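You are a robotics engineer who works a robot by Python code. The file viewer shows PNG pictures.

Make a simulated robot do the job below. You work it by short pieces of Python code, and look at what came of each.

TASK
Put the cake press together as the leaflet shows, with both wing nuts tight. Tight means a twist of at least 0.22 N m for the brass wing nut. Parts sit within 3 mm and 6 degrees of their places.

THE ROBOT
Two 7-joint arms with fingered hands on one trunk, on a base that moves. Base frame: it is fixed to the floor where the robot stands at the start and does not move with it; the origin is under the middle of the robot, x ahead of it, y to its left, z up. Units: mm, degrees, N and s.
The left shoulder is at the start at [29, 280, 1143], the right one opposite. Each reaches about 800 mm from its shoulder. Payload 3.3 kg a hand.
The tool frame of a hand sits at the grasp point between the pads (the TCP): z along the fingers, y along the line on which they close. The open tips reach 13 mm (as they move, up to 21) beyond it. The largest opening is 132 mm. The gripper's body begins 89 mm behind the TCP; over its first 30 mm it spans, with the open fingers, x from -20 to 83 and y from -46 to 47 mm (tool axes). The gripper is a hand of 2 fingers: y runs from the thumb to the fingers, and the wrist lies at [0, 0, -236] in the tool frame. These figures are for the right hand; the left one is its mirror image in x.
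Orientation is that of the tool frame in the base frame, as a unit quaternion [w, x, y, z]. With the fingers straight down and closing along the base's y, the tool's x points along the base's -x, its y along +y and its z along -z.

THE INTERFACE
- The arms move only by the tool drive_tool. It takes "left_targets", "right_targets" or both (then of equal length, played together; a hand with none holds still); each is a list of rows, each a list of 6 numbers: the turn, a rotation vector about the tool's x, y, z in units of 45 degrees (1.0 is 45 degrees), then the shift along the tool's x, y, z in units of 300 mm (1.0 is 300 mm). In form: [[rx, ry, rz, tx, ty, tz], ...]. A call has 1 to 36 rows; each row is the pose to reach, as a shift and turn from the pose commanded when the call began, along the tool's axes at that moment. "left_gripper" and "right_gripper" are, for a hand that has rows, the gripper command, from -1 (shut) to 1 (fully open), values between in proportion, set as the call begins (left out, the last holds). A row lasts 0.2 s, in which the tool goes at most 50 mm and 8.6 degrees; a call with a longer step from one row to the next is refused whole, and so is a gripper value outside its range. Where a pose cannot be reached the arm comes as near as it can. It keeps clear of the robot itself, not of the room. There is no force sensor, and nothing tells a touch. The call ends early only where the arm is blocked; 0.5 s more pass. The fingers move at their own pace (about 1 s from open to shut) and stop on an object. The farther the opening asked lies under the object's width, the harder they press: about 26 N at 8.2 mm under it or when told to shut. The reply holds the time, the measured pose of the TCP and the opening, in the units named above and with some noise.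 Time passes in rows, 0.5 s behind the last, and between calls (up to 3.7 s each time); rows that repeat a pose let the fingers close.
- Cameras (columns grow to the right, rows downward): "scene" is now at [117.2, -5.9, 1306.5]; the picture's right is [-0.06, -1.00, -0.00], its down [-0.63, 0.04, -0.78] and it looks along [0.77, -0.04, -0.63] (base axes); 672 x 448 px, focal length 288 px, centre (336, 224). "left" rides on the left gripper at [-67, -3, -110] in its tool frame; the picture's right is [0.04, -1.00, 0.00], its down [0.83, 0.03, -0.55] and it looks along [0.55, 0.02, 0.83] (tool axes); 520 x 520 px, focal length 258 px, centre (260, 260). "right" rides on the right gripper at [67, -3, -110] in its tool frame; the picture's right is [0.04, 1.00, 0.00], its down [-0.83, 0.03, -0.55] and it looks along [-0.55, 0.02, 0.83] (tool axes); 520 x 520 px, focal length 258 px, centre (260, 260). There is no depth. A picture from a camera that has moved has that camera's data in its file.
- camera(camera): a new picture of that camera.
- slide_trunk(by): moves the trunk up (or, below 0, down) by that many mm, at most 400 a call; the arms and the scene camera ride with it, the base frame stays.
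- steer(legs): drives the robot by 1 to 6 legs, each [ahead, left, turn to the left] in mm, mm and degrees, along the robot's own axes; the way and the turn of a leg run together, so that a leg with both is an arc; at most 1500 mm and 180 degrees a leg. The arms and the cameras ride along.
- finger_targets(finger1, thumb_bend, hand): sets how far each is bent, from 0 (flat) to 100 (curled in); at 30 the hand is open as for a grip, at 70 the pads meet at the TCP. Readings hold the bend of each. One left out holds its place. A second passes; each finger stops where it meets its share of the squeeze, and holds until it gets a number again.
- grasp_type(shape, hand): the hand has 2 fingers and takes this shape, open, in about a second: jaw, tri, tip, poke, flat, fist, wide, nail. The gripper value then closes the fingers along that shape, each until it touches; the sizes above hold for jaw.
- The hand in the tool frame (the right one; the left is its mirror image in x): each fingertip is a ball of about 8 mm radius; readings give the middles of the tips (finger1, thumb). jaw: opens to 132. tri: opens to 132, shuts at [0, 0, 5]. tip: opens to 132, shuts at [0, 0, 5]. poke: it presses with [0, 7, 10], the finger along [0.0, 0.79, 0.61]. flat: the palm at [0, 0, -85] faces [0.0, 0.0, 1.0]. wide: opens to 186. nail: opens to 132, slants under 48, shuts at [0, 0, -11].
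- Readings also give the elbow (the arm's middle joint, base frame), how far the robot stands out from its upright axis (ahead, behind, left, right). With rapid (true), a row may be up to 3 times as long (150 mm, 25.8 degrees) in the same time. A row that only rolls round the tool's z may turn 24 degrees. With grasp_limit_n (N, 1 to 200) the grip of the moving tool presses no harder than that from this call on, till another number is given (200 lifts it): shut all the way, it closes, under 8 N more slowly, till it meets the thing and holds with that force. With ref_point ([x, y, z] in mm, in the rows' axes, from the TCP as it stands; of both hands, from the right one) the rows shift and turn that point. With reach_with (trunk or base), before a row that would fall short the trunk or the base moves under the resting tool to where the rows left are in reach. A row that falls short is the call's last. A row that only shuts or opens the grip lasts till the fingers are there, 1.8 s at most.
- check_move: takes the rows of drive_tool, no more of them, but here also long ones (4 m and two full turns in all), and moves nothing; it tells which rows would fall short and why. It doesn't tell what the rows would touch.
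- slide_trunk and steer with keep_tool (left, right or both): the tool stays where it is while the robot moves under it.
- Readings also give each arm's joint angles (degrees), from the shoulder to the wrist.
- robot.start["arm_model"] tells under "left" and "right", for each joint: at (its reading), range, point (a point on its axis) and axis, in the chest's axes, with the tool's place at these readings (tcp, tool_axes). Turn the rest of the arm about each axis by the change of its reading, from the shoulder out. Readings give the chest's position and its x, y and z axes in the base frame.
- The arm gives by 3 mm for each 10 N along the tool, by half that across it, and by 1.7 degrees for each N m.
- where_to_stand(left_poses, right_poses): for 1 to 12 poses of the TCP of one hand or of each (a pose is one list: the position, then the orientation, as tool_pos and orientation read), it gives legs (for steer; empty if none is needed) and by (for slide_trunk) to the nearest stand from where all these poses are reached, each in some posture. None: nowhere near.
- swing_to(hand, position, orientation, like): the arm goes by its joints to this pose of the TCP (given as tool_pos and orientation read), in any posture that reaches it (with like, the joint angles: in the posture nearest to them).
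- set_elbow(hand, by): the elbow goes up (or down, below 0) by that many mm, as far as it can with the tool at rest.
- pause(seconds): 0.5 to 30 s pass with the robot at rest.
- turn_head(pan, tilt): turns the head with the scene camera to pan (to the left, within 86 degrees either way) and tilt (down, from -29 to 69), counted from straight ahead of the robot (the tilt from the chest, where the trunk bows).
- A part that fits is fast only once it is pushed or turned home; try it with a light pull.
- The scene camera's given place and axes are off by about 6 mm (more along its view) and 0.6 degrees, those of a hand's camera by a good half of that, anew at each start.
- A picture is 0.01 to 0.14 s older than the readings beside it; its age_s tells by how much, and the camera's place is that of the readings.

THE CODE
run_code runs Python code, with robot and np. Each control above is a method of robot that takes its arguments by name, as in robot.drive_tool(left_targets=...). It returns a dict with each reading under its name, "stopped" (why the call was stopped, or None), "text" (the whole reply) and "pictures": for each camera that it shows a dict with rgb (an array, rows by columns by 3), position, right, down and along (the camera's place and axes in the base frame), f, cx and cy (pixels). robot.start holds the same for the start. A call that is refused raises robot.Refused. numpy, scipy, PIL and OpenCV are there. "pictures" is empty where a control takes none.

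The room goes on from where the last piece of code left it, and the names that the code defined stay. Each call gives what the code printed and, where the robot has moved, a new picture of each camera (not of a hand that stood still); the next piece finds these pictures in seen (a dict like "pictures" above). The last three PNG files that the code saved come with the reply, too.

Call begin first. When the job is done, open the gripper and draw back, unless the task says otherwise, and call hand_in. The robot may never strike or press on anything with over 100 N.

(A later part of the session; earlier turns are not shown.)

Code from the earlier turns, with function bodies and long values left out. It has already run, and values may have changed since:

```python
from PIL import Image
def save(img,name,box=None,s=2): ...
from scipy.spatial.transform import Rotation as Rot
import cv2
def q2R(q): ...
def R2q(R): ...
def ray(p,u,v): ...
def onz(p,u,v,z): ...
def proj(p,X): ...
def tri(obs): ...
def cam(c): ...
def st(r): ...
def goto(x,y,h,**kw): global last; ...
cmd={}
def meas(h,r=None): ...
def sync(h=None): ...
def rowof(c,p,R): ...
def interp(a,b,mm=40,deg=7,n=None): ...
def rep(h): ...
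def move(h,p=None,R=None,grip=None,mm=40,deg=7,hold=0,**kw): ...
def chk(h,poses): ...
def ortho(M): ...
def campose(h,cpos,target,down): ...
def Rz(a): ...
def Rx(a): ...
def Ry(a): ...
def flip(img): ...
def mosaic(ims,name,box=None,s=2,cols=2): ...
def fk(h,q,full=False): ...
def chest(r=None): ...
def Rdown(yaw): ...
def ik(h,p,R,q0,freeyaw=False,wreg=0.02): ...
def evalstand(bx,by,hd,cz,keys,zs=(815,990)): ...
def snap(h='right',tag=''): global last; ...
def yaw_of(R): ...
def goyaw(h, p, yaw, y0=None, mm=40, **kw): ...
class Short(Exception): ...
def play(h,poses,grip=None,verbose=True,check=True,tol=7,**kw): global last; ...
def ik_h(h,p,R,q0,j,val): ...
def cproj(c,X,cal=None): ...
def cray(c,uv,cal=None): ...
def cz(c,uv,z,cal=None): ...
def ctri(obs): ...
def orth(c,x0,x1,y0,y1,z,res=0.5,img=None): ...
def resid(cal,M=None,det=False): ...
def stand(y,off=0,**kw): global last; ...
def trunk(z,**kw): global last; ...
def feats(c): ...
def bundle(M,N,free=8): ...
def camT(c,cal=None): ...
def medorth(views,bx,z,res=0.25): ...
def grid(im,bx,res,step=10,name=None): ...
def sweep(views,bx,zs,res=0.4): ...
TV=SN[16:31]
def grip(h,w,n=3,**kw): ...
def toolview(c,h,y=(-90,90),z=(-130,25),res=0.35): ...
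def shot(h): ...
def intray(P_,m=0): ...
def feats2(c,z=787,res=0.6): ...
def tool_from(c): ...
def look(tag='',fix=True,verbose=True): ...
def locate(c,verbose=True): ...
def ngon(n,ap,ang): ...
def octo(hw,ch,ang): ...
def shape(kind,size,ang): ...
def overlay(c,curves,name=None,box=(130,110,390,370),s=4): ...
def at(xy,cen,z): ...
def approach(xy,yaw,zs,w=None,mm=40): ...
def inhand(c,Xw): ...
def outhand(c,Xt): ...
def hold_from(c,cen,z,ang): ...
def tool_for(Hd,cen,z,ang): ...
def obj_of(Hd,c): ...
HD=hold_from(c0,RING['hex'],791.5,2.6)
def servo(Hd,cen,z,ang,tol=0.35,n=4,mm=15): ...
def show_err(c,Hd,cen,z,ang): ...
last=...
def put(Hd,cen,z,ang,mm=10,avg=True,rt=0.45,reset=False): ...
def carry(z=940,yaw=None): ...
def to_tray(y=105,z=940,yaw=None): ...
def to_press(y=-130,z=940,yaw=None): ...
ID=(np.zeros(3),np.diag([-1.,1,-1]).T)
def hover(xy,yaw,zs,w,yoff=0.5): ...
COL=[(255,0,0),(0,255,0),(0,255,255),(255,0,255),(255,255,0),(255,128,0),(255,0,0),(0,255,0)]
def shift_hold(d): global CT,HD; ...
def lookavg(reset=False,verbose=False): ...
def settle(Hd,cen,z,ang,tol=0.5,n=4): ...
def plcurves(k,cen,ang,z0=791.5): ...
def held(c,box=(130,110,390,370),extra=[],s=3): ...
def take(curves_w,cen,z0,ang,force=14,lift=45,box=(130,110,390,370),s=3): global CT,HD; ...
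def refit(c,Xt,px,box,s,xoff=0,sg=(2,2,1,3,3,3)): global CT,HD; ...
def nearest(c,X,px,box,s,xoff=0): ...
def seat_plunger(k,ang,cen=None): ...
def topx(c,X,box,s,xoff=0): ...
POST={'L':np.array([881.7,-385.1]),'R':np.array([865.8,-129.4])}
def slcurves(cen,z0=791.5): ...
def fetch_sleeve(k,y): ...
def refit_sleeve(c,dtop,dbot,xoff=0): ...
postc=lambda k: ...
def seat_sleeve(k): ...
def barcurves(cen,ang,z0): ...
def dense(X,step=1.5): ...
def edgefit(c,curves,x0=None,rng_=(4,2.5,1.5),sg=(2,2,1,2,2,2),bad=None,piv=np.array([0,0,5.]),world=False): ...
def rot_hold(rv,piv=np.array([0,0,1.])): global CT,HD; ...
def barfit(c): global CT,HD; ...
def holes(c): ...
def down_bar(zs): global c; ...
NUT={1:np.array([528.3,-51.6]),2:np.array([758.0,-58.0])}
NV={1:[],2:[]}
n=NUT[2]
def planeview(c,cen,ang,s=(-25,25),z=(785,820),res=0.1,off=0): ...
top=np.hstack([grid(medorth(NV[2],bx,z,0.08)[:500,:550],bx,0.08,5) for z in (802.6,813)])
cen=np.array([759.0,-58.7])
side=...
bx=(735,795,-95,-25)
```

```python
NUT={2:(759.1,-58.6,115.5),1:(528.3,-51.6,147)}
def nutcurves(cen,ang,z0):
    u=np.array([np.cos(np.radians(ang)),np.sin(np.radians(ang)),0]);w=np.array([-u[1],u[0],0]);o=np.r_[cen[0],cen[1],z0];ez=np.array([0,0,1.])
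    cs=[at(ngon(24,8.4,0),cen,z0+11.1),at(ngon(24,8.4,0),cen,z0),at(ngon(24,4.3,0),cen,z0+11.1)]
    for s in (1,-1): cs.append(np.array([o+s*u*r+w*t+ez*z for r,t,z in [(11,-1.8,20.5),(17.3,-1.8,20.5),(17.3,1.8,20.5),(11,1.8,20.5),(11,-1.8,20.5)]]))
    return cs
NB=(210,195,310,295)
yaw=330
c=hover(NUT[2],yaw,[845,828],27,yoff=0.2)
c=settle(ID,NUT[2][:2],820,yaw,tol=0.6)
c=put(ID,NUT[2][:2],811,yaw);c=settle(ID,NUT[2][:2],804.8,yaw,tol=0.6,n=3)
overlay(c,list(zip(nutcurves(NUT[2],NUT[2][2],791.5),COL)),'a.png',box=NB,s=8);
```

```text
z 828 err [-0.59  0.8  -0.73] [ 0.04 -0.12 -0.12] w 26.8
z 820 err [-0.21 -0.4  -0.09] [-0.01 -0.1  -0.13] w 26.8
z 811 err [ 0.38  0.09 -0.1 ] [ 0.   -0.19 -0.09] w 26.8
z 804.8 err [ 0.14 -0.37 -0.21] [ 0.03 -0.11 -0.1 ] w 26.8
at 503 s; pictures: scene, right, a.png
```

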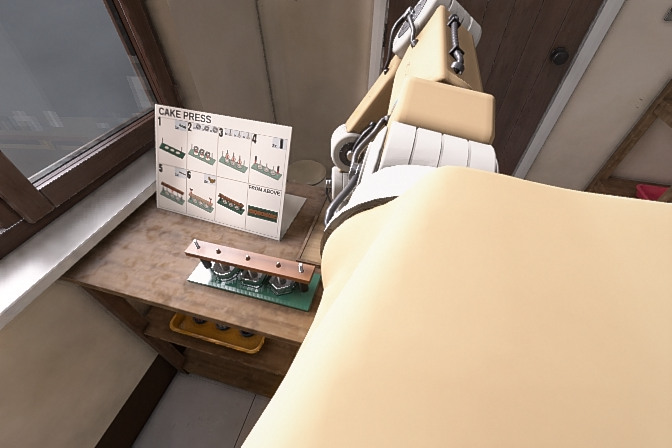

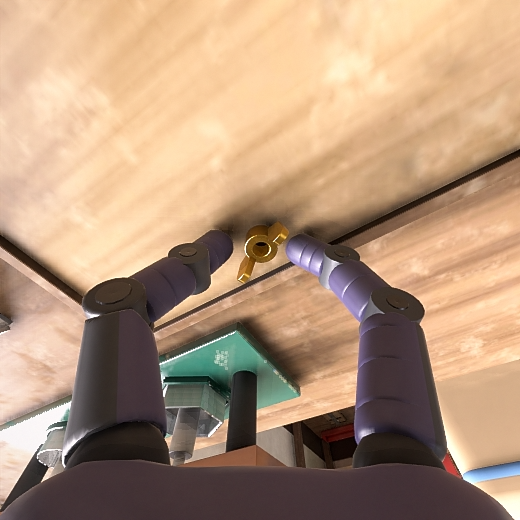

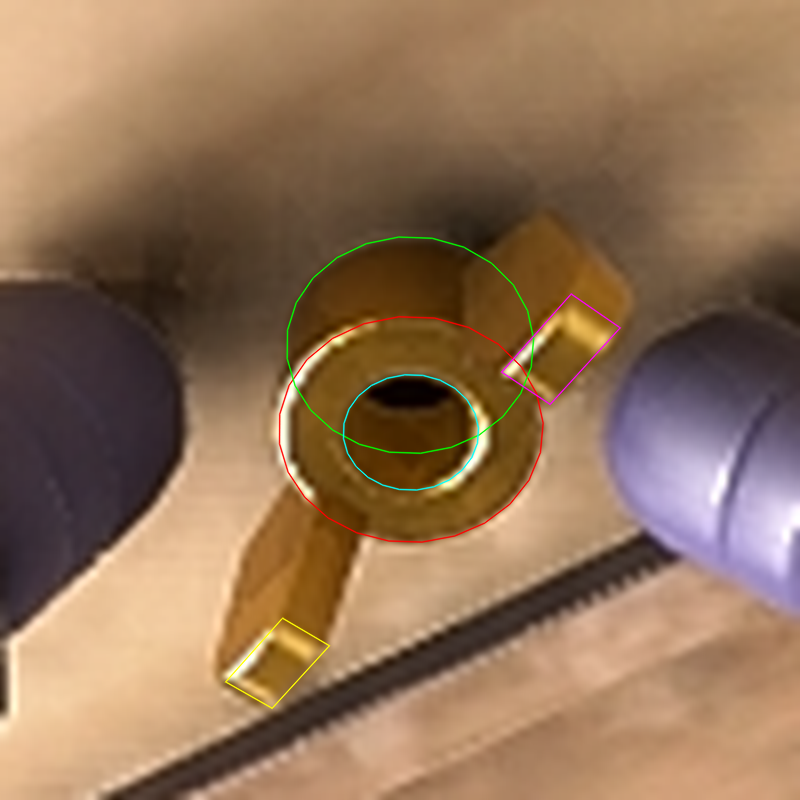

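```python
c=take(nutcurves(NUT[2],NUT[2][2],791.5),NUT[2],791.5,NUT[2][2],force=14,lift=25,box=NB,s=8)
```

```text
right width 12.8 [[0.1, 13.2, 4.2], [0.3, -14.8, 4.7]] [67.0, 66.0]
in hand [-0.142  0.075 13.409]
at 506 s; pictures: scene, right, a.png
```

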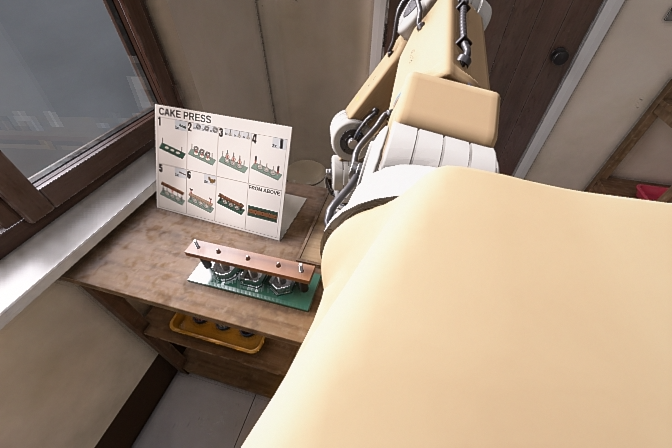

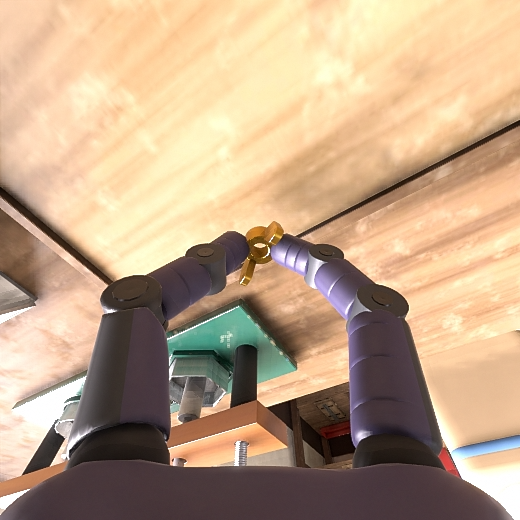

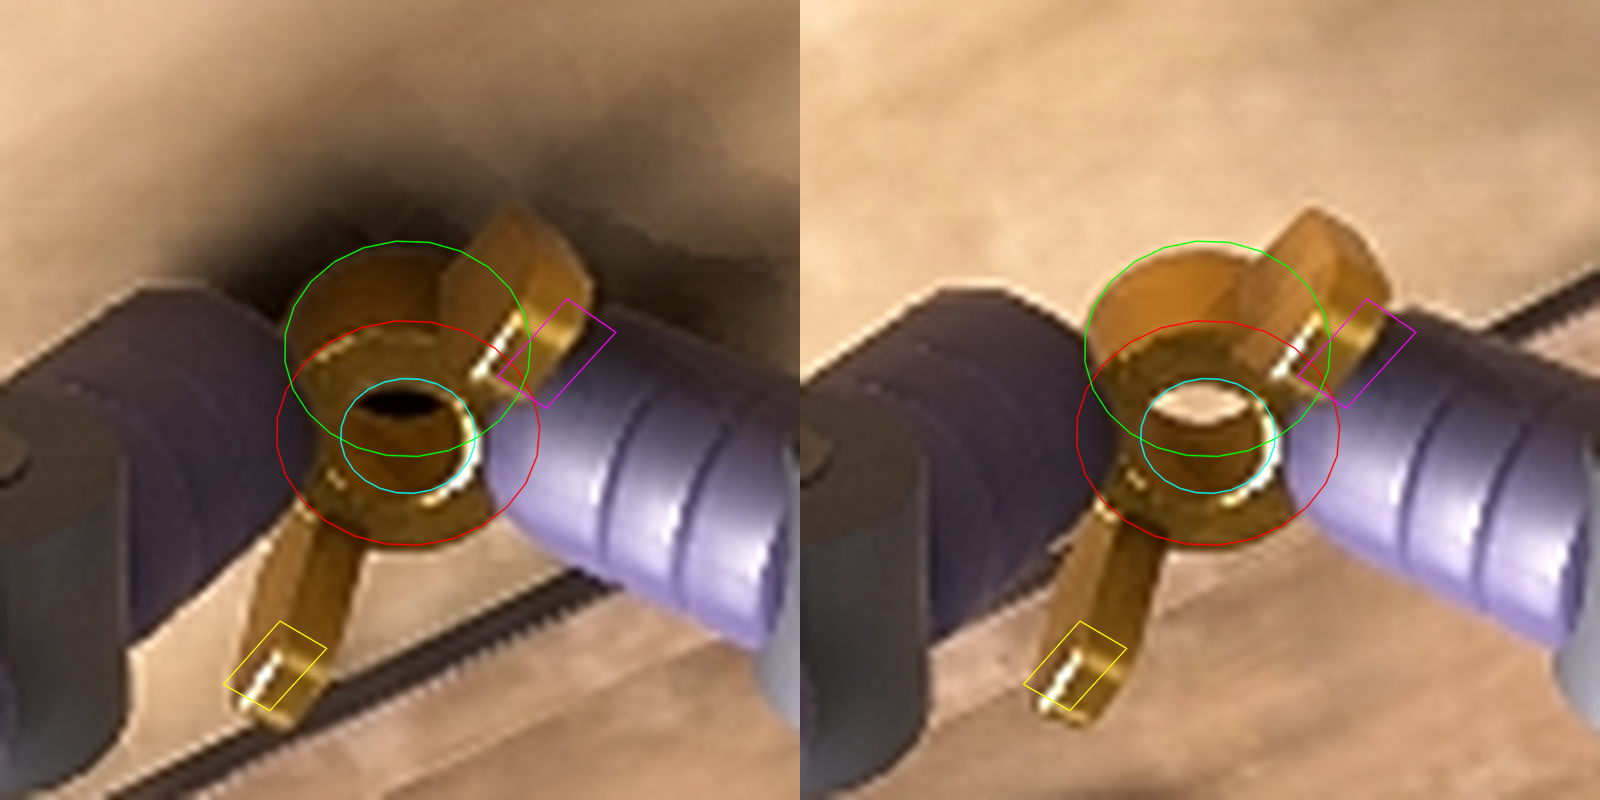

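```python
carry(935);stand(-10,186)
goyaw('right',[POST['R'][0],POST['R'][1],930],395,verbose=False);lookavg(True)
c=put(ID,POST['R'],915,395);rep('right')
print([l for l in last['text'].split('\n') if 'allow' in l])
Image.fromarray(held(c,NB,s=8,extra=postc('R')[:1])).save('a.png')
```

```text
stopped: None | t 511.1 | base [1466.7, -13.3, -86.4] | chest [1463.3, -17.8, 1231.9] | out [325.0, 297.0, 371.0, 681.0]
z 915 err [ 0.09  0.32 -0.79] [-0.02 -0.1  -0.09] w 12.0
right pos [ 865.6 -127.9  913.7] err [-0.2  1.3 -0.9] rot [-0.   0.2 -0. ] w 12.0 J [15.3, 129.2, -77.0, 118.0, -24.8, 12.8, -118.3]
["right joints allow a turn about the tool's z of: [300.0, -60.0]"]
at 514 s; pictures: scene, right, left, a.png
```

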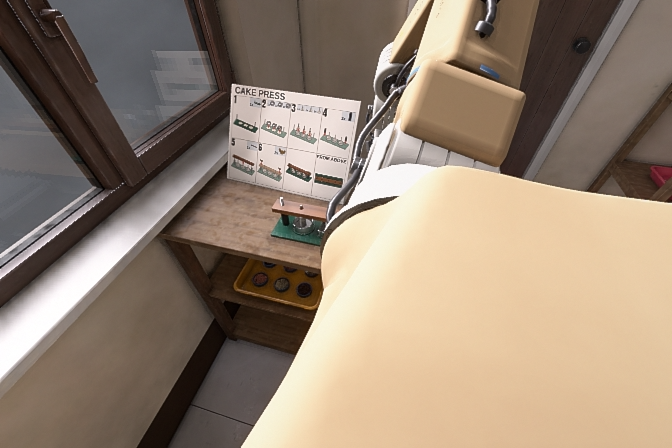

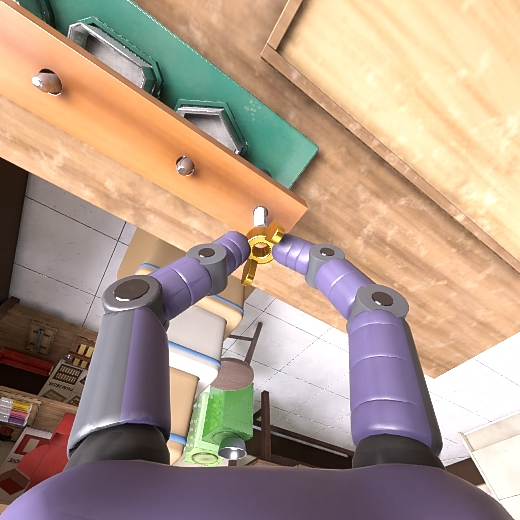

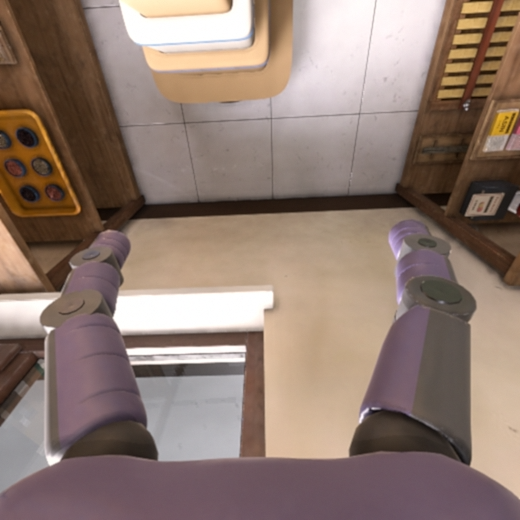

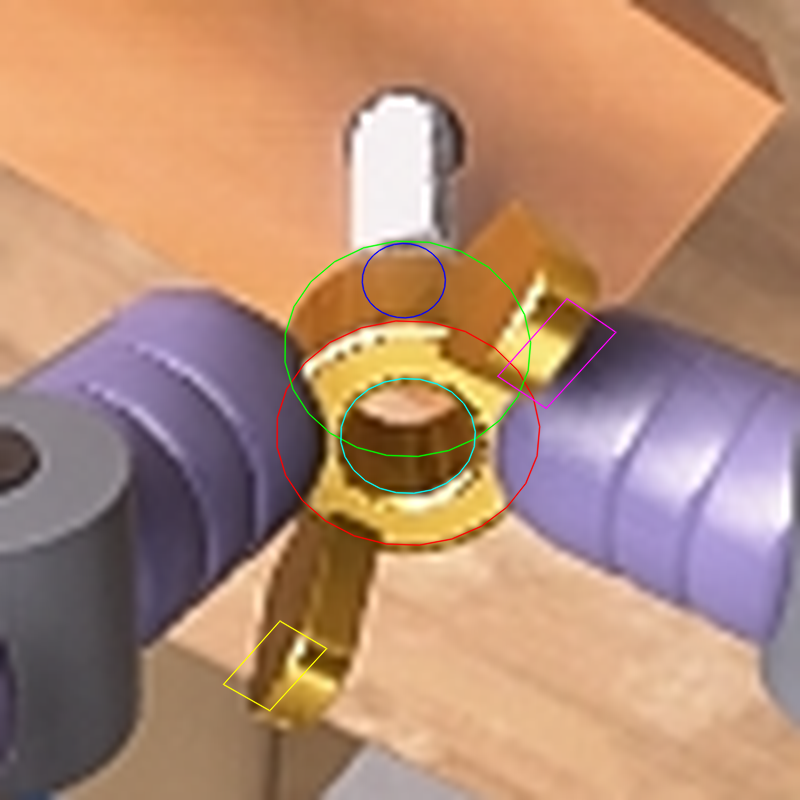

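```python
def refit_nut(c,dtop,dbot,w1,w2):
    t=CT[0][:-1].mean(0);b=CT[1][:-1].mean(0)
    refit(c,[t,b,CT[3][:-1].mean(0),CT[4][:-1].mean(0)],[topx(c,t,NB,8)+dtop,topx(c,b,NB,8)+dbot,w1,w2],NB,8,0,sg=(2,2,0.5,4,4,15))
refit_nut(c,[2,6.5],[1,9],(543,339),(305,684))
po,Ro=obj_of(HD,c);NA=np.degrees(np.arctan2(Ro[1,0],Ro[0,0]));print(NA,Rot.from_matrix(Ro@Rz(NA).T).as_rotvec(degrees=True),HD[0])
c=put(HD,POST['R'],898,NA);c=settle(HD,POST['R'],893.5,NA,tol=0.45)
Image.fromarray(held(c,NB,s=8,extra=postc('R')[:1])).save('a.png')
```

```text
refit [-0.49  0.23 -0.02  1.59 -1.41 -6.47] res px [ 0.3 -0.1 -0.1  0.  -0.1  0.  -0.1  0. ]
-172.98719657257638 [-0.488 -2.148 -0.013] [-0.844  0.097 13.386]
z 898 err [-0.49 -1.32  0.3 ] [-0.16  0.04  0.  ] w 12.0
z 893.5 err [-0.49  0.73  0.11] [-0.16  0.1  -0.01] w 12.0
z 893.5 err [-0.37  0.46  0.25] [-0.13  0.07  0.  ] w 12.0
z 893.5 err [-0.3   0.46  0.23] [-0.14  0.09 -0.  ] w 12.0
z 893.5 err [ 0.72 -0.01 -0.44] [-0.12  0.05 -0.01] w 12.0
at 517 s; pictures: scene, right, a.png
```

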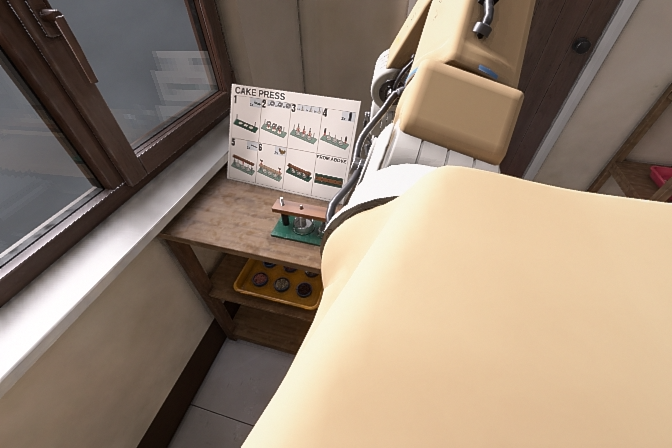

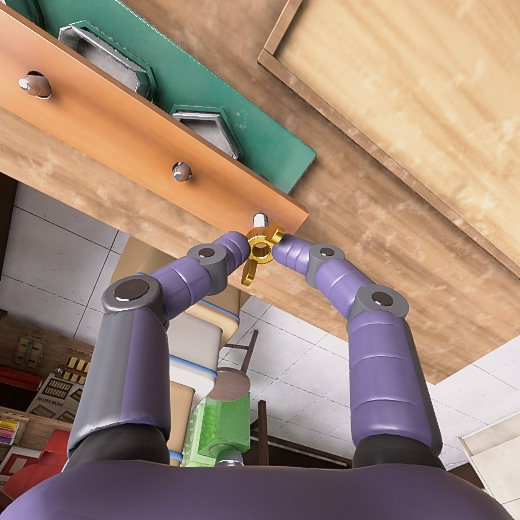

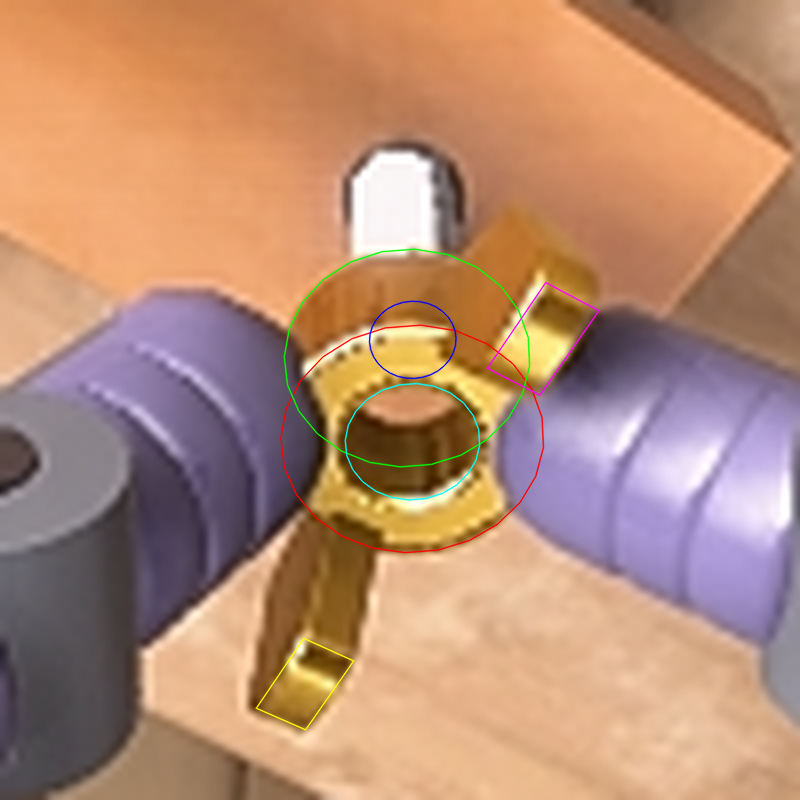

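```python
ims=[]
for z in (891.5,890,888.5,887,885.5,884):
    c=put(HD,POST['R'],z,NA,avg=False,rt=9);ims.append(held(c,NB,s=5,extra=postc('R')[:1]))
    if c['e'][2]>1.2: break
mosaic(ims,'a.png',None,1,3)
```

```text
z 891.5 err [ 0.4  -0.33  0.23] [-0.1   0.04 -0.01] w 12.0
z 890 err [ 0.07 -0.3  -0.11] [-0.13  0.02  0.01] w 12.0
z 888.5 err [-0.09 -0.01 -0.43] [-0.13  0.01 -0.01] w 12.0
z 887 err [-0.11 -0.56  0.4 ] [-0.11  0.04 -0.01] w 12.0
z 885.5 err [-0.36 -0.29  0.21] [-0.13  0.05 -0.  ] w 12.0
z 884 err [-0.55 -0.04  0.08] [-0.13  0.05  0.  ] w 12.0
at 520 s; pictures: scene, right, a.png
```

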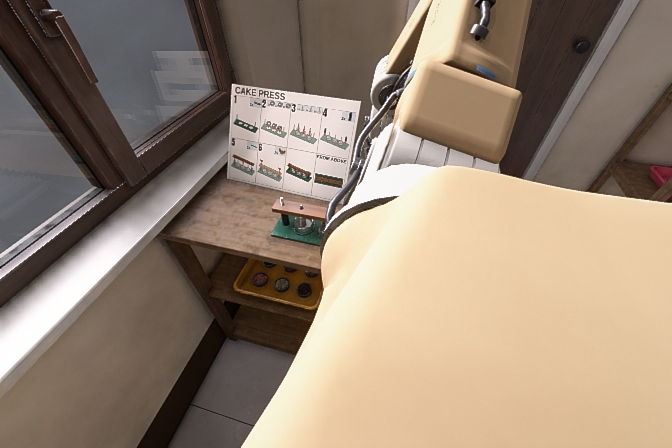

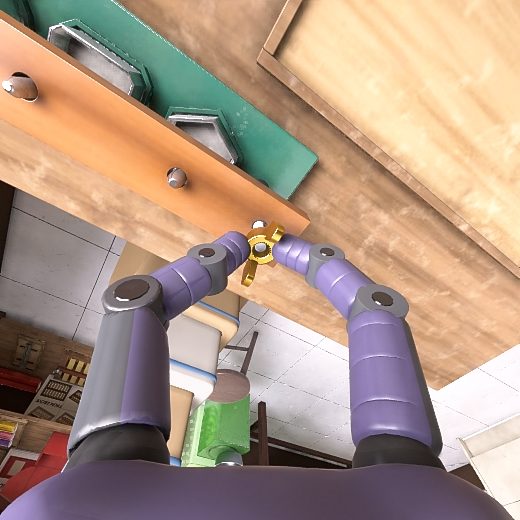

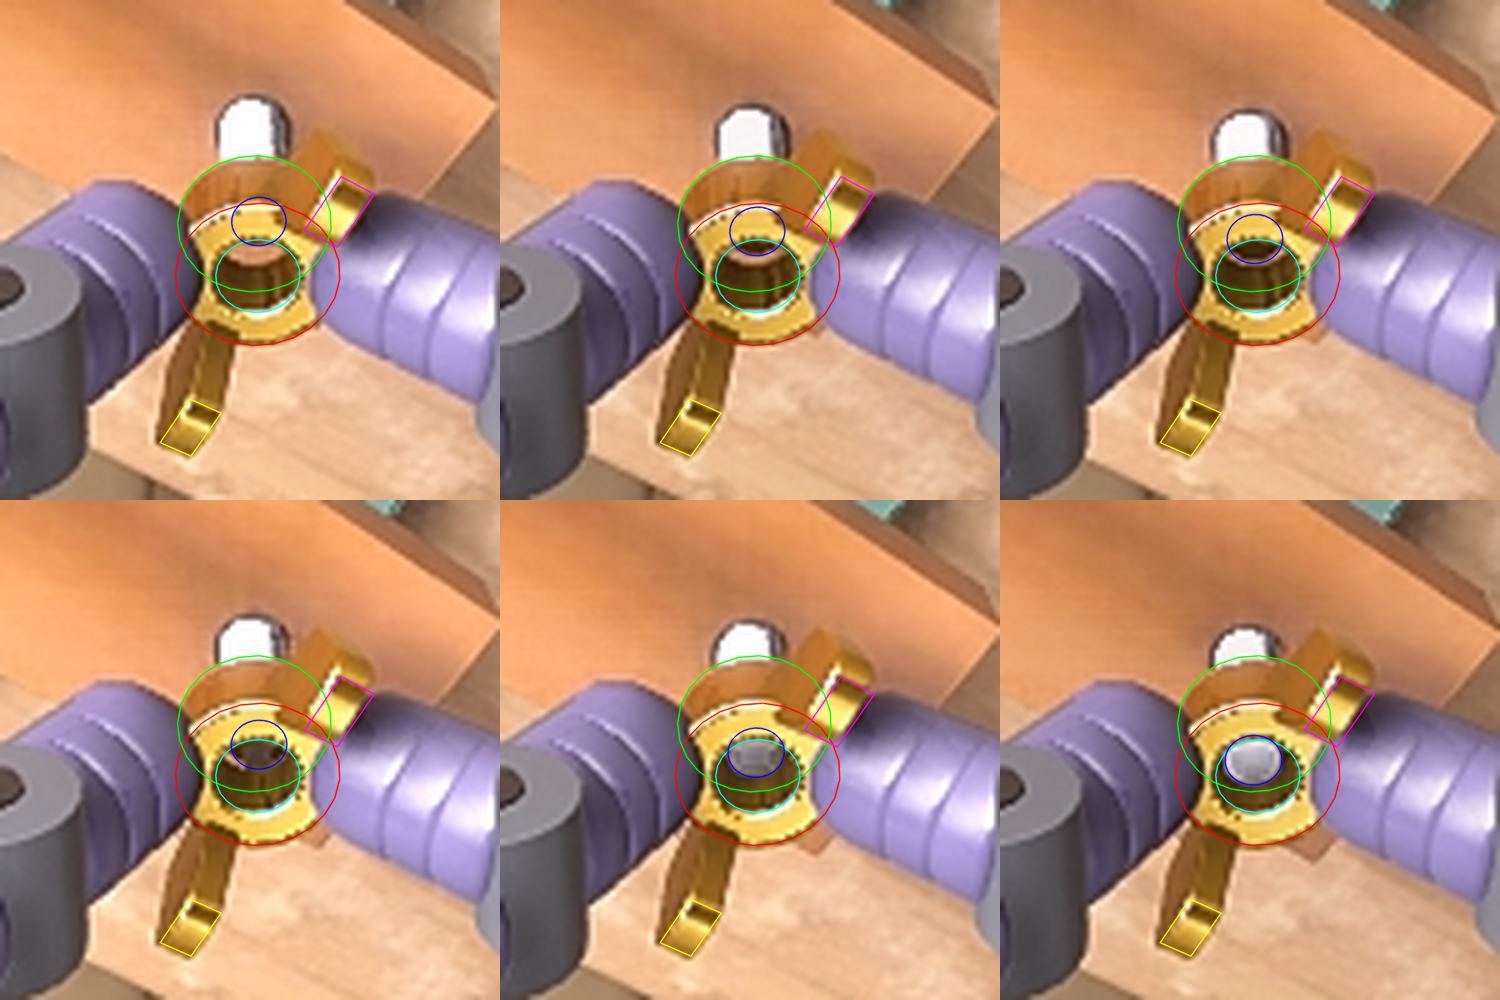

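```python
ims=[]
for z in np.arange(882.5,866,-1.5):
    c=put(HD,POST['R'],z,NA,avg=False,rt=9);ims.append(held(c,NB,s=4,extra=postc('R')[:1]))
    if c['e'][2]>1.3: break
mosaic(ims[-6:],'a.png',None,1,3)
```

```text
z 882.5 err [-0.38 -0.44  1.02] [-0.12  0.08 -0.  ] w 12.0
z 881.0 err [-0.31 -0.38  0.26] [-0.13  0.07 -0.  ] w 11.9
z 879.5 err [-0.39 -0.2   0.17] [-0.15  0.03  0.02] w 11.8
z 878.0 err [-0.23 -0.27 -0.07] [-0.14  0.08 -0.01] w 11.8
z 876.5 err [-0.28 -0.39  0.19] [-0.12  0.08 -0.01] w 11.8
z 875.0 err [-0.23 -0.52  0.31] [-0.1   0.06 -0.02] w 11.8
z 873.5 err [-0.26 -0.48  0.31] [-0.16  0.07  0.02] w 11.7
z 872.0 err [-0.15 -0.37  0.26] [-0.08  0.06 -0.02] w 11.7
z 870.5 err [-0.16 -0.03  0.19] [-0.13  0.02 -0.  ] w 11.7
z 869.0 err [-0.17 -0.15  1.06] [-0.08  0.03 -0.01] w 11.7
z 867.5 err [-0.22 -0.28  1.96] [-0.06  0.04 -0.01] w 11.9
at 526 s; pictures: scene, right, a.png
```

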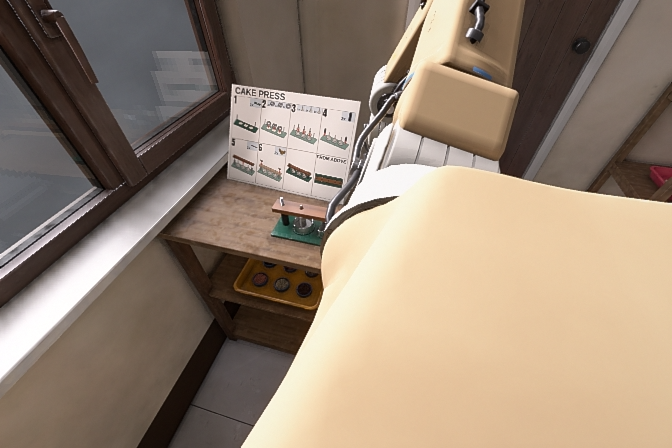

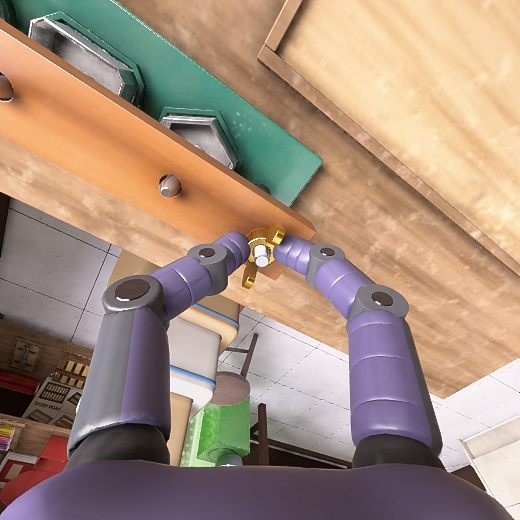

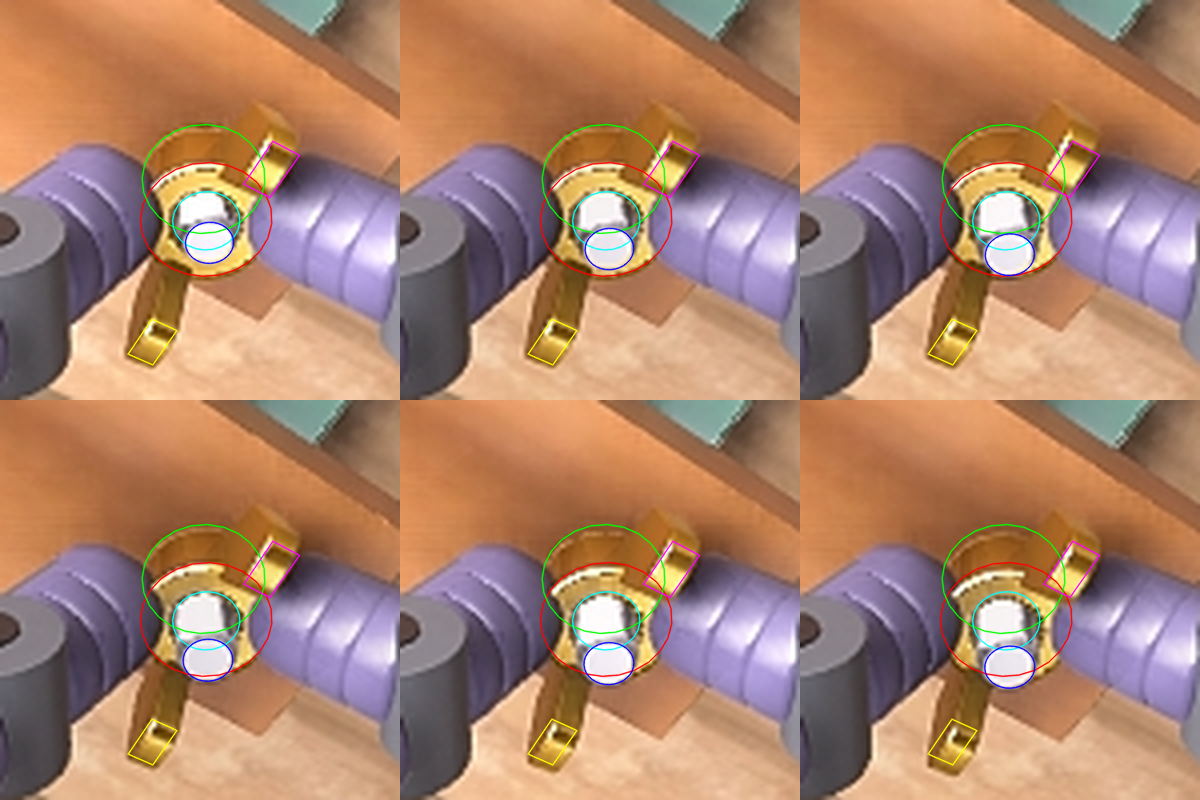

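```python
def screw_hold(k,a0,a1,z0,z1):
    n=int(np.ceil(abs(a1-a0)/8))
    ps=[tool_for(HD,POST[k],z0+(z1-z0)*i/n,a0+(a1-a0)*i/n) for i in range(1,n+1)]
    play('right',ps+[ps[-1]],verbose=False)
    c=look(fix=False,verbose=False);po,Ro=obj_of(HD,c)
    print('ang',round(a1),'err',(po-np.r_[POST[k],z1]).round(2),'z',po[2].round(2),Rot.from_matrix(Ro@Rz(a1).T).as_rotvec(degrees=True).round(2),'w',last['right_width'],last['right_joint angles']);return c
c=put(HD,POST['R'],869.2,NA,avg=False,rt=9)
ims=[];a=NA;z=869.2
for i in range(3):
    c=screw_hold('R',a,a-88,z,z-0.3);a-=88;z-=0.3;ims.append(held(c,NB,s=5,extra=postc('R')[:1]))
mosaic(ims,'a.png',None,1,3)
```

```text
z 869.2 err [-0.34 -0.27  0.67] [-0.02 -0.03 -0.02] w 11.9
ang -261 err [ 0.01 -0.59  0.9 ] z 869.8 [ 0.09  0.05 -0.1 ] w 11.4 [23.0, 121.1, -77.9, 113.9, -34.7, 9.4, -31.9]
ang -349 err [-0.07 -0.68  0.95] z 869.55 [ 0.39 -0.05  0.2 ] w 11.6 [37.0, 120.8, -84.9, 112.3, -40.8, 10.0, 50.9]
ang -437 err [-0.76 -0.81  0.75] z 869.05 [0.35 0.09 0.19] w 12.0 [49.2, 122.1, -89.8, 114.9, -46.9, 4.4, 137.3]
at 535 s; pictures: scene, right, a.png
```

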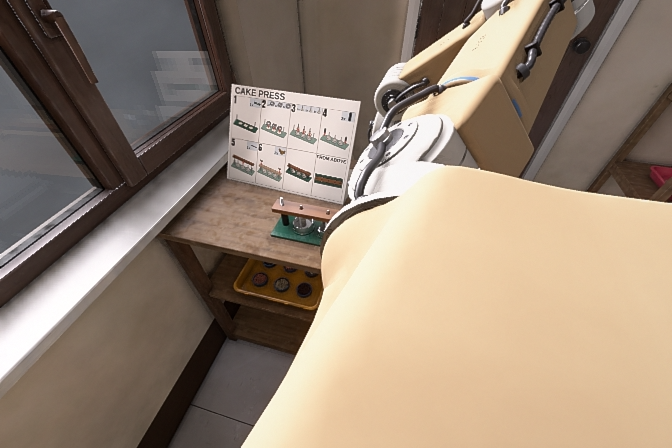

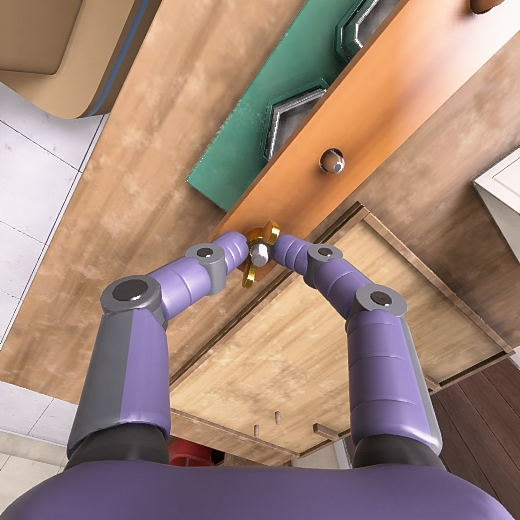

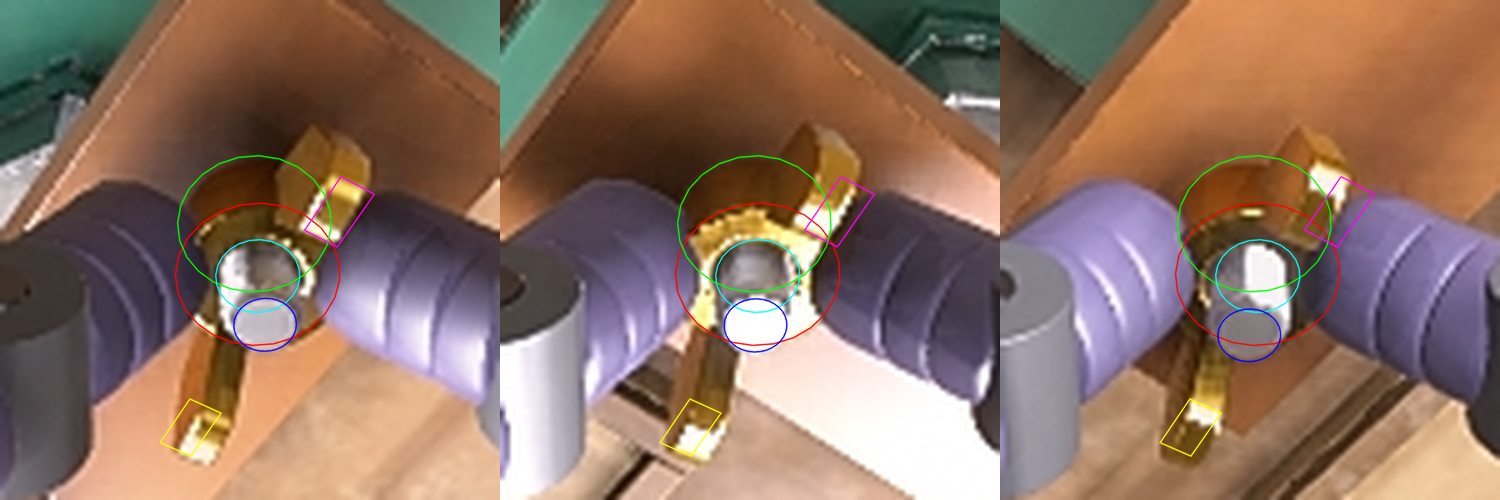

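```python
grip('right',24,n=3);grip('right',50,n=3)
def yaw_now(): return yaw_of(cmd['right'][1])
def roll_to(k,y0,y1,z,step=12,verbose=False):
    n=max(1,int(np.ceil(abs(y1-y0)/step)))
    ps=[(np.r_[POST[k],z],Rdown(y0+(y1-y0)*i/n)) for i in range(1,n+1)]
    return play('right',ps+[ps[-1]],verbose=verbose)
move('right',cmd['right'][0]+[0,0,8],verbose=False);lookavg(True)
Y=yaw_now();print(Y)
move('right',np.r_[POST['R'],890],Rdown(Y),verbose=False);V=[lookavg()]
for dy in (70,70,70):
    roll_to('R',Y,Y+dy,890,step=8);Y+=dy;V.append(lookavg())
def nut_angle(c,k,zb):
    bx=(POST[k][0]-22,POST[k][0]+22,POST[k][1]-22,POST[k][1]+22);return grid(orth(c,*bx,zb+20.5,0.11)[:400,:400],bx,0.11,5)
def hubz(V,k):
    n=POST[k];return sweep(V,(n[0]-10,n[0]+10,n[1]-10,n[1]+10),np.arange(872,886,0.25),0.15)
print(hubz(V,'R'),Y,last['right_joint angles'])
NA2=a-4
mosaic([overlay(c,list(zip(nutcurves(POST['R'],NA2,869.3),COL)),box=NB,s=4) for c in V]+[nut_angle(c,'R',869.3) for c in V],'a.png',None,1,4)
print(NA2%180)
```

```text
right width 24.7 [[0.2, 19.7, 5.1], [0.3, -21.2, 5.5]] [63.0, 63.0]
right width 50.3 [[0.0, 32.7, 4.3], [-0.1, -33.8, 5.3]] [55.0, 55.0]
131.3258263687939
[(881.75, 0.673), (881.5, 0.671), (882.0, 0.669)] 341.3258263687939 [22.2, 124.3, -79.9, 116.0, -29.6, 9.6, -66.6]
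99.01280342742359
at 545 s; pictures: scene, right, a.png
```

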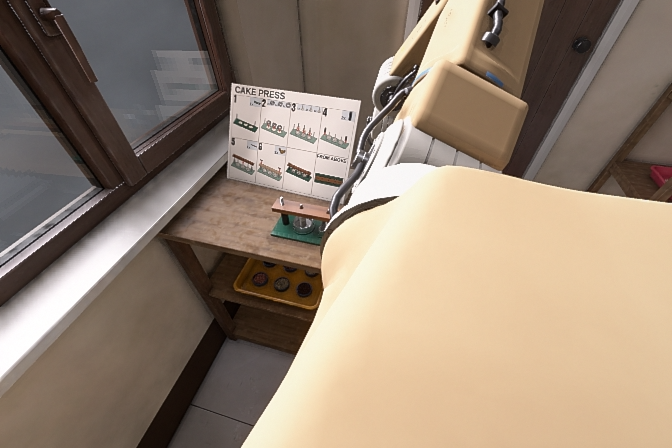

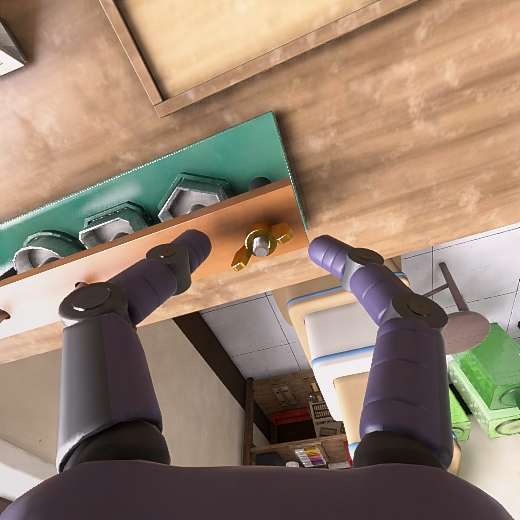

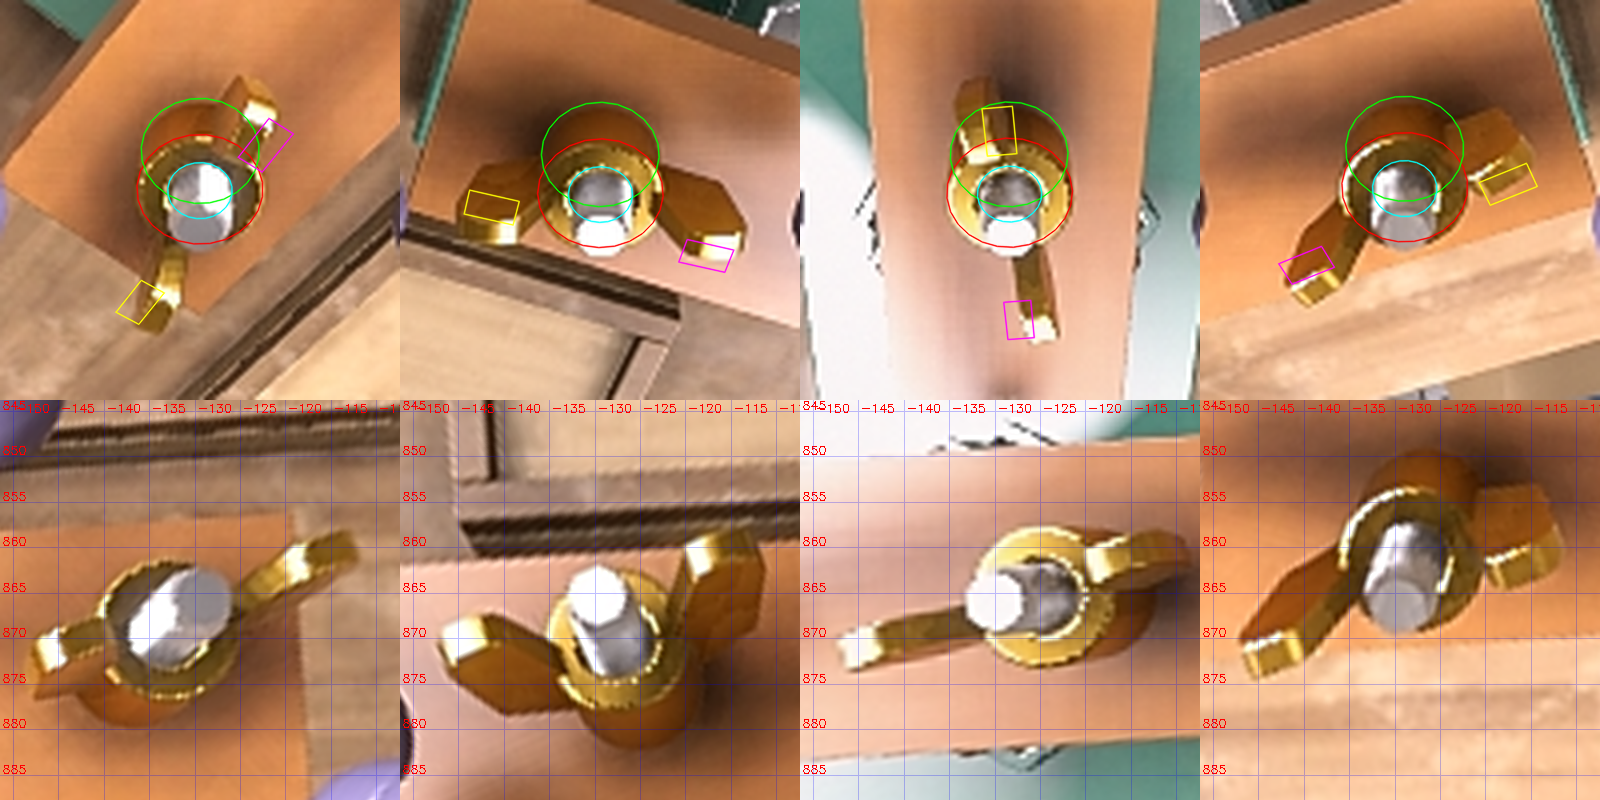

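```python
WP=np.array([(7.5,3),(15.5,7),(18.3,18),(16.5,21),(11.5,21),(7.5,11)],float)
def nutsil(c,cen,ang,z0,box,s=3):
    u=np.array([np.cos(np.radians(ang)),np.sin(np.radians(ang)),0]);w=np.array([-u[1],u[0],0]);o=np.r_[cen[0],cen[1],z0]
    m=np.zeros(((box[3]-box[1])*s,(box[2]-box[0])*s),np.uint8)
    parts=[np.array([o+sg*u*r+w*t+[0,0,z] for r,z in WP for t in (-1.8,1.8)]) for sg in (1,-1)]+[np.vstack([at(ngon(24,8.4,0),cen,z0),at(ngon(24,8.4,0),cen,z0+11.1)])]
    for X in parts:
        uv=(cproj(c,X)-np.array(box[:2])+0.5)*s-0.5
        cv2.fillConvexPoly(m,cv2.convexHull(np.round(uv*16).astype(np.int32)),1,8,4)
    return m
def brass(c,box,s=3):
    im=cv2.resize(c['rgb'][box[1]:box[3],box[0]:box[2]],None,fx=s,fy=s,interpolation=cv2.INTER_LINEAR).astype(float)+1
    R_,G_,B_=im[...,0],im[...,1],im[...,2]
    f=(G_-B_)/(R_-B_+25)*(R_>B_+15)+0.55*(R_-B_)/(R_+15)
    return np.clip((f-0.83)*8,-1,1)
def nutfit(cs,k,z0,fitz=False,a0=None):
    if not isinstance(cs,list): cs=[cs]
    D=[]
    for c in cs:
        u,v=cproj(c,np.r_[POST[k],z0+12]).astype(int);box=(u-48,v-48,u+48,v+48);D.append((c,box,brass(c,box)))
    sc=lambda a,z:sum((nutsil(c,POST[k],a,z,box)*b).sum() for c,box,b in D)
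    A=np.arange(0,180,4.) if a0 is None else a0+np.arange(-60,120,4.);a=A[np.argmax([sc(x,z0) for x in A])]
    for it in range(2 if fitz else 1):
        A=a+np.arange(-4,4.1,0.5);a=A[np.argmax([sc(x,z0) for x in A])]
        if fitz: Z=z0+np.arange(-3,3.1,0.2);z0=Z[np.argmax([sc(a,z) for z in Z])]
    return float(a),round(float(z0),1)
print([nutfit(c,'R',869.5) for c in V],nutfit(V,'R',869.5,True))
POST['T']=np.array(NUT[2][:2]);print('on the tray (true 115.5, 791.5):',nutfit(NV[2],'T',792,True))
ims=[]
for c in V:
    b=((brass(c,NB,3)+1)*127).astype(np.uint8);ims.append(np.dstack([b,b,np.maximum(b,nutsil(c,POST['R'],110,869.5,NB)*160)]))
mosaic(ims,'a.png',None,1,4)
```

```text
[(112.0, 869.5), (110.0, 869.5), (-4.0, 869.5), (111.0, 869.5)] (-8.0, 863.5)
on the tray (true 115.5, 791.5): (115.5, 790.8)
at 545 s; pictures: a.png
```

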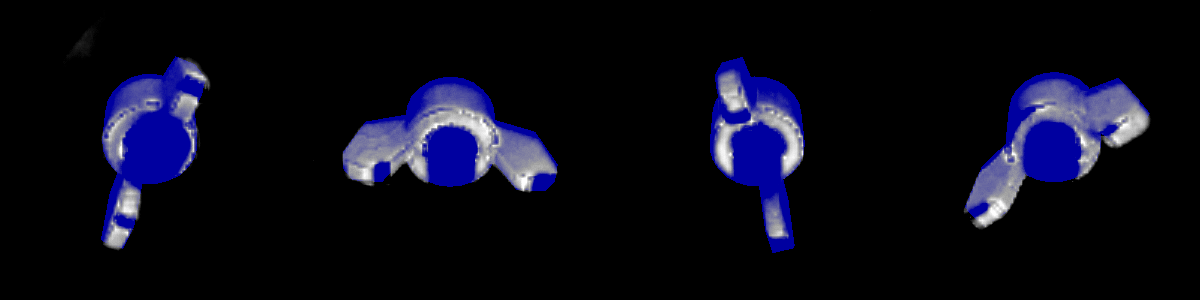

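```python
def brass(c,box,s=3):
    im=cv2.resize(c['rgb'][box[1]:box[3],box[0]:box[2]],None,fx=s,fy=s,interpolation=cv2.INTER_LINEAR).astype(float)+1
    R_,G_,B_=im[...,0],im[...,1],im[...,2]
    f=(G_-B_)/(R_-B_+25)*(R_>B_+15)+0.55*(R_-B_)/(R_+15)
    return np.clip((f-0.74)*14,-0.5,1)
print([nutfit(c,'R',869.5) for c in V],nutfit(V,'R',869.5,True))
print('on the tray (true 115.5, 791.5):',nutfit(NV[2],'T',792,True))
print([nutfit(c,'R',869.5,True) for c in V])
```

```text
[(111.5, 869.5), (110.5, 869.5), (-4.0, 869.5), (110.5, 869.5)] (-8.0, 863.5)
on the tray (true 115.5, 791.5): (115.0, 791.2)
[(111.5, 869.9), (109.5, 870.5), (-8.0, 863.5), (109.5, 870.9)]
at 545 s; pictures: none, as the robot has not moved
```

```python
def brass(c,box,s=3):
    im=cv2.resize(c['rgb'][box[1]:box[3],box[0]:box[2]],None,fx=s,fy=s,interpolation=cv2.INTER_LINEAR).astype(float)+1
    R_,G_,B_=im[...,0],im[...,1],im[...,2]
    f=(G_-B_)/(np.maximum(R_-B_,0)+25)*(R_>B_+15)+0.55*(R_-B_)/(R_+15)
    return np.clip((f-0.76)*14,-0.6,1)
print([nutfit(c,'R',869.5) for c in V],nutfit(V,'R',869.5,True),nutfit(NV[2],'T',792,True))
NS={'a':110.5,'z':870.0,'turned':0}
def gq(w,n=3,**kw): play('right',[cmd['right']]*n,grip=-1 if w<=0 else w/66-1,check=False,verbose=False,**kw)
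def stroke(k,force=9,chunks=4,dA=65):
    # the finger axis lies at yaw+90; start it 55 degrees clockwise of a wing
    global Y
    Y1=NS['a']-55-90;Y1+=180*np.floor((425-Y1)/180)
    zt=NS['z']+14.2
    roll_to(k,Y,Y1,zt+3,step=8);Y=Y1;V=[lookavg()]
    c=settle_q(k,zt,Y);V.append(c);a,z=nutfit(V,k,NS['z'],True,a0=NS['a']-30)
    print('start yaw',round(Y),'nut',a,z);NS['a']=a
    gq(28,n=3);gq(0,n=7,grasp_limit_n=force);slip=False
    for i in range(chunks):
        if Y-dA<112: break
        zt-=1.25*dA/360;roll_to(k,Y,Y-dA,zt,step=8);Y-=dA
        c=look(fix=False,verbose=False);a,_=nutfit(c,k,NS['z'],a0=NS['a']-dA-10)
        d=NS['a']-a;NS['a']=a;NS['turned']+=d;NS['z']-=1.25*d/360
        print('  yaw',round(Y),'nut turned',round(d,1),'tool err',(c['T'][0]-cmd['right'][0]).round(1),'w',last['right_width'])
        if d<dA-18: slip=True;break
    gq(26,n=3);gq(48,n=3);c=lookavg(True);a,z=nutfit(c,k,NS['z'],True,a0=NS['a']-30);print('end nut',a,z,NS);NS['a']=a
    return slip,c
def settle_q(k,z,yaw,n=3,tol=0.6):
    for i in range(n):
        Rc=cmd['right'][1];Rt=Rdown(yaw)
        if np.degrees(Rot.from_matrix(Rt@Rc.T).magnitude())<0.5: Rt=Rc
        move('right',np.r_[POST[k],z],Rt,verbose=False,hold=1);c=lookavg();e=c['T'][0]-np.r_[POST[k],z]
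        if np.linalg.norm(e)<tol+0.2: break
    return c
slip,c=stroke('R')
overlay(c,list(zip(nutcurves(POST['R'],NS['a'],NS['z']),COL))+postc('R')[:1],'a.png',box=NB,s=5);
```

```text
[(111.5, 869.5), (110.5, 869.5), (108.0, 869.5), (110.5, 869.5)] (109.5, 870.5) (115.0, 791.2)
start yaw 326 nut 109.5 870.8
  yaw 260 nut turned 55.0 tool err [ 0.  -0.4 -0.1] w 11.8
  yaw 196 nut turned 64.0 tool err [ 0.2 -0.6 -0.5] w 11.7
  yaw 130 nut turned 62.0 tool err [-0.4 -0.6  0. ] w 11.3
end nut -72.0 869.0 {'a': -71.5, 'z': 869.3715277777778, 'turned': 181.0}
at 560 s; pictures: scene, right, a.png
```

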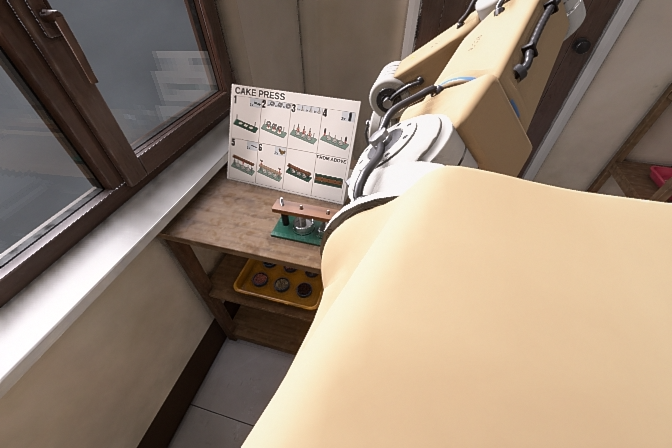

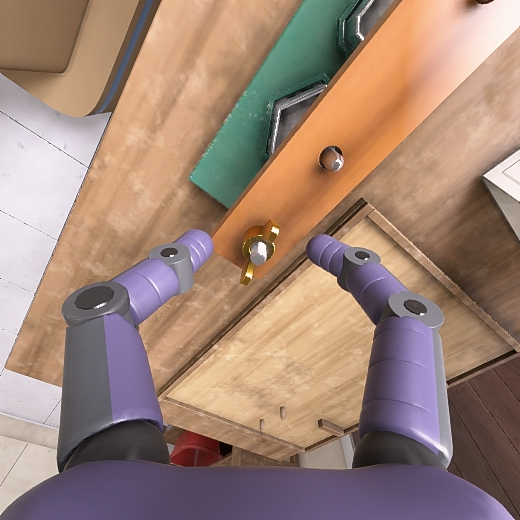

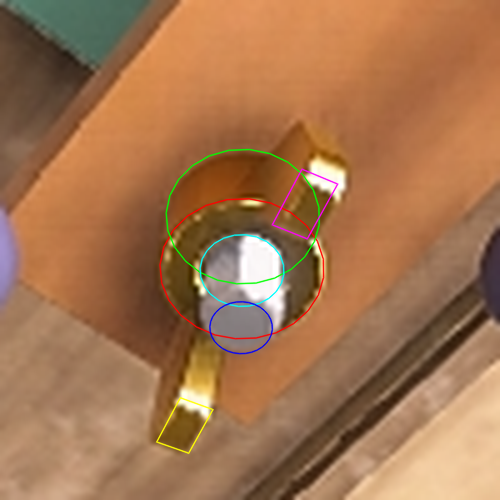

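```python
for s_ in range(4):
    slip,c=stroke('R')
    if slip: break
overlay(c,list(zip(nutcurves(POST['R'],NS['a'],NS['z']),COL))+postc('R')[:1],'a.png',box=NB,s=5);
```

```text
Traceback (most recent call last):
  File "code90", line 3, in <module>
    slip,c=stroke('R')
           ~~~~~~^^^^^
  File "code89", line 15, in stroke
    roll_to(k,Y,Y1,zt+3,step=8);Y=Y1;V=[lookavg()]
    ~~~~~~~^^^^^^^^^^^^^^^^^^^^
  File "code86", line 7, in roll_to
    return play('right',ps+[ps[-1]],verbose=verbose)
  File "code25", line 13, in play
    if not t.startswith('every row is in reach'): raise Short('check: '+t)
                                                  ^^^^^^^^^^^^^^^^^^^^^^^^
Short: check: right hand would fall short: row 24, 25, 26 (row 24: joint 5, 7 at its end (1 is at the shoulder); short by 1.0 mm and 133.0 degrees; another posture of the arm reaches the last pose; with reach_with the robot looks for a place from which the rows are in reach)
right fingertips at the last pose, as now bent (base frame): [[886.0, -102.0, 880.0], [847.0, -154.0, 882.0]]
at 560 s; pictures: scene
```

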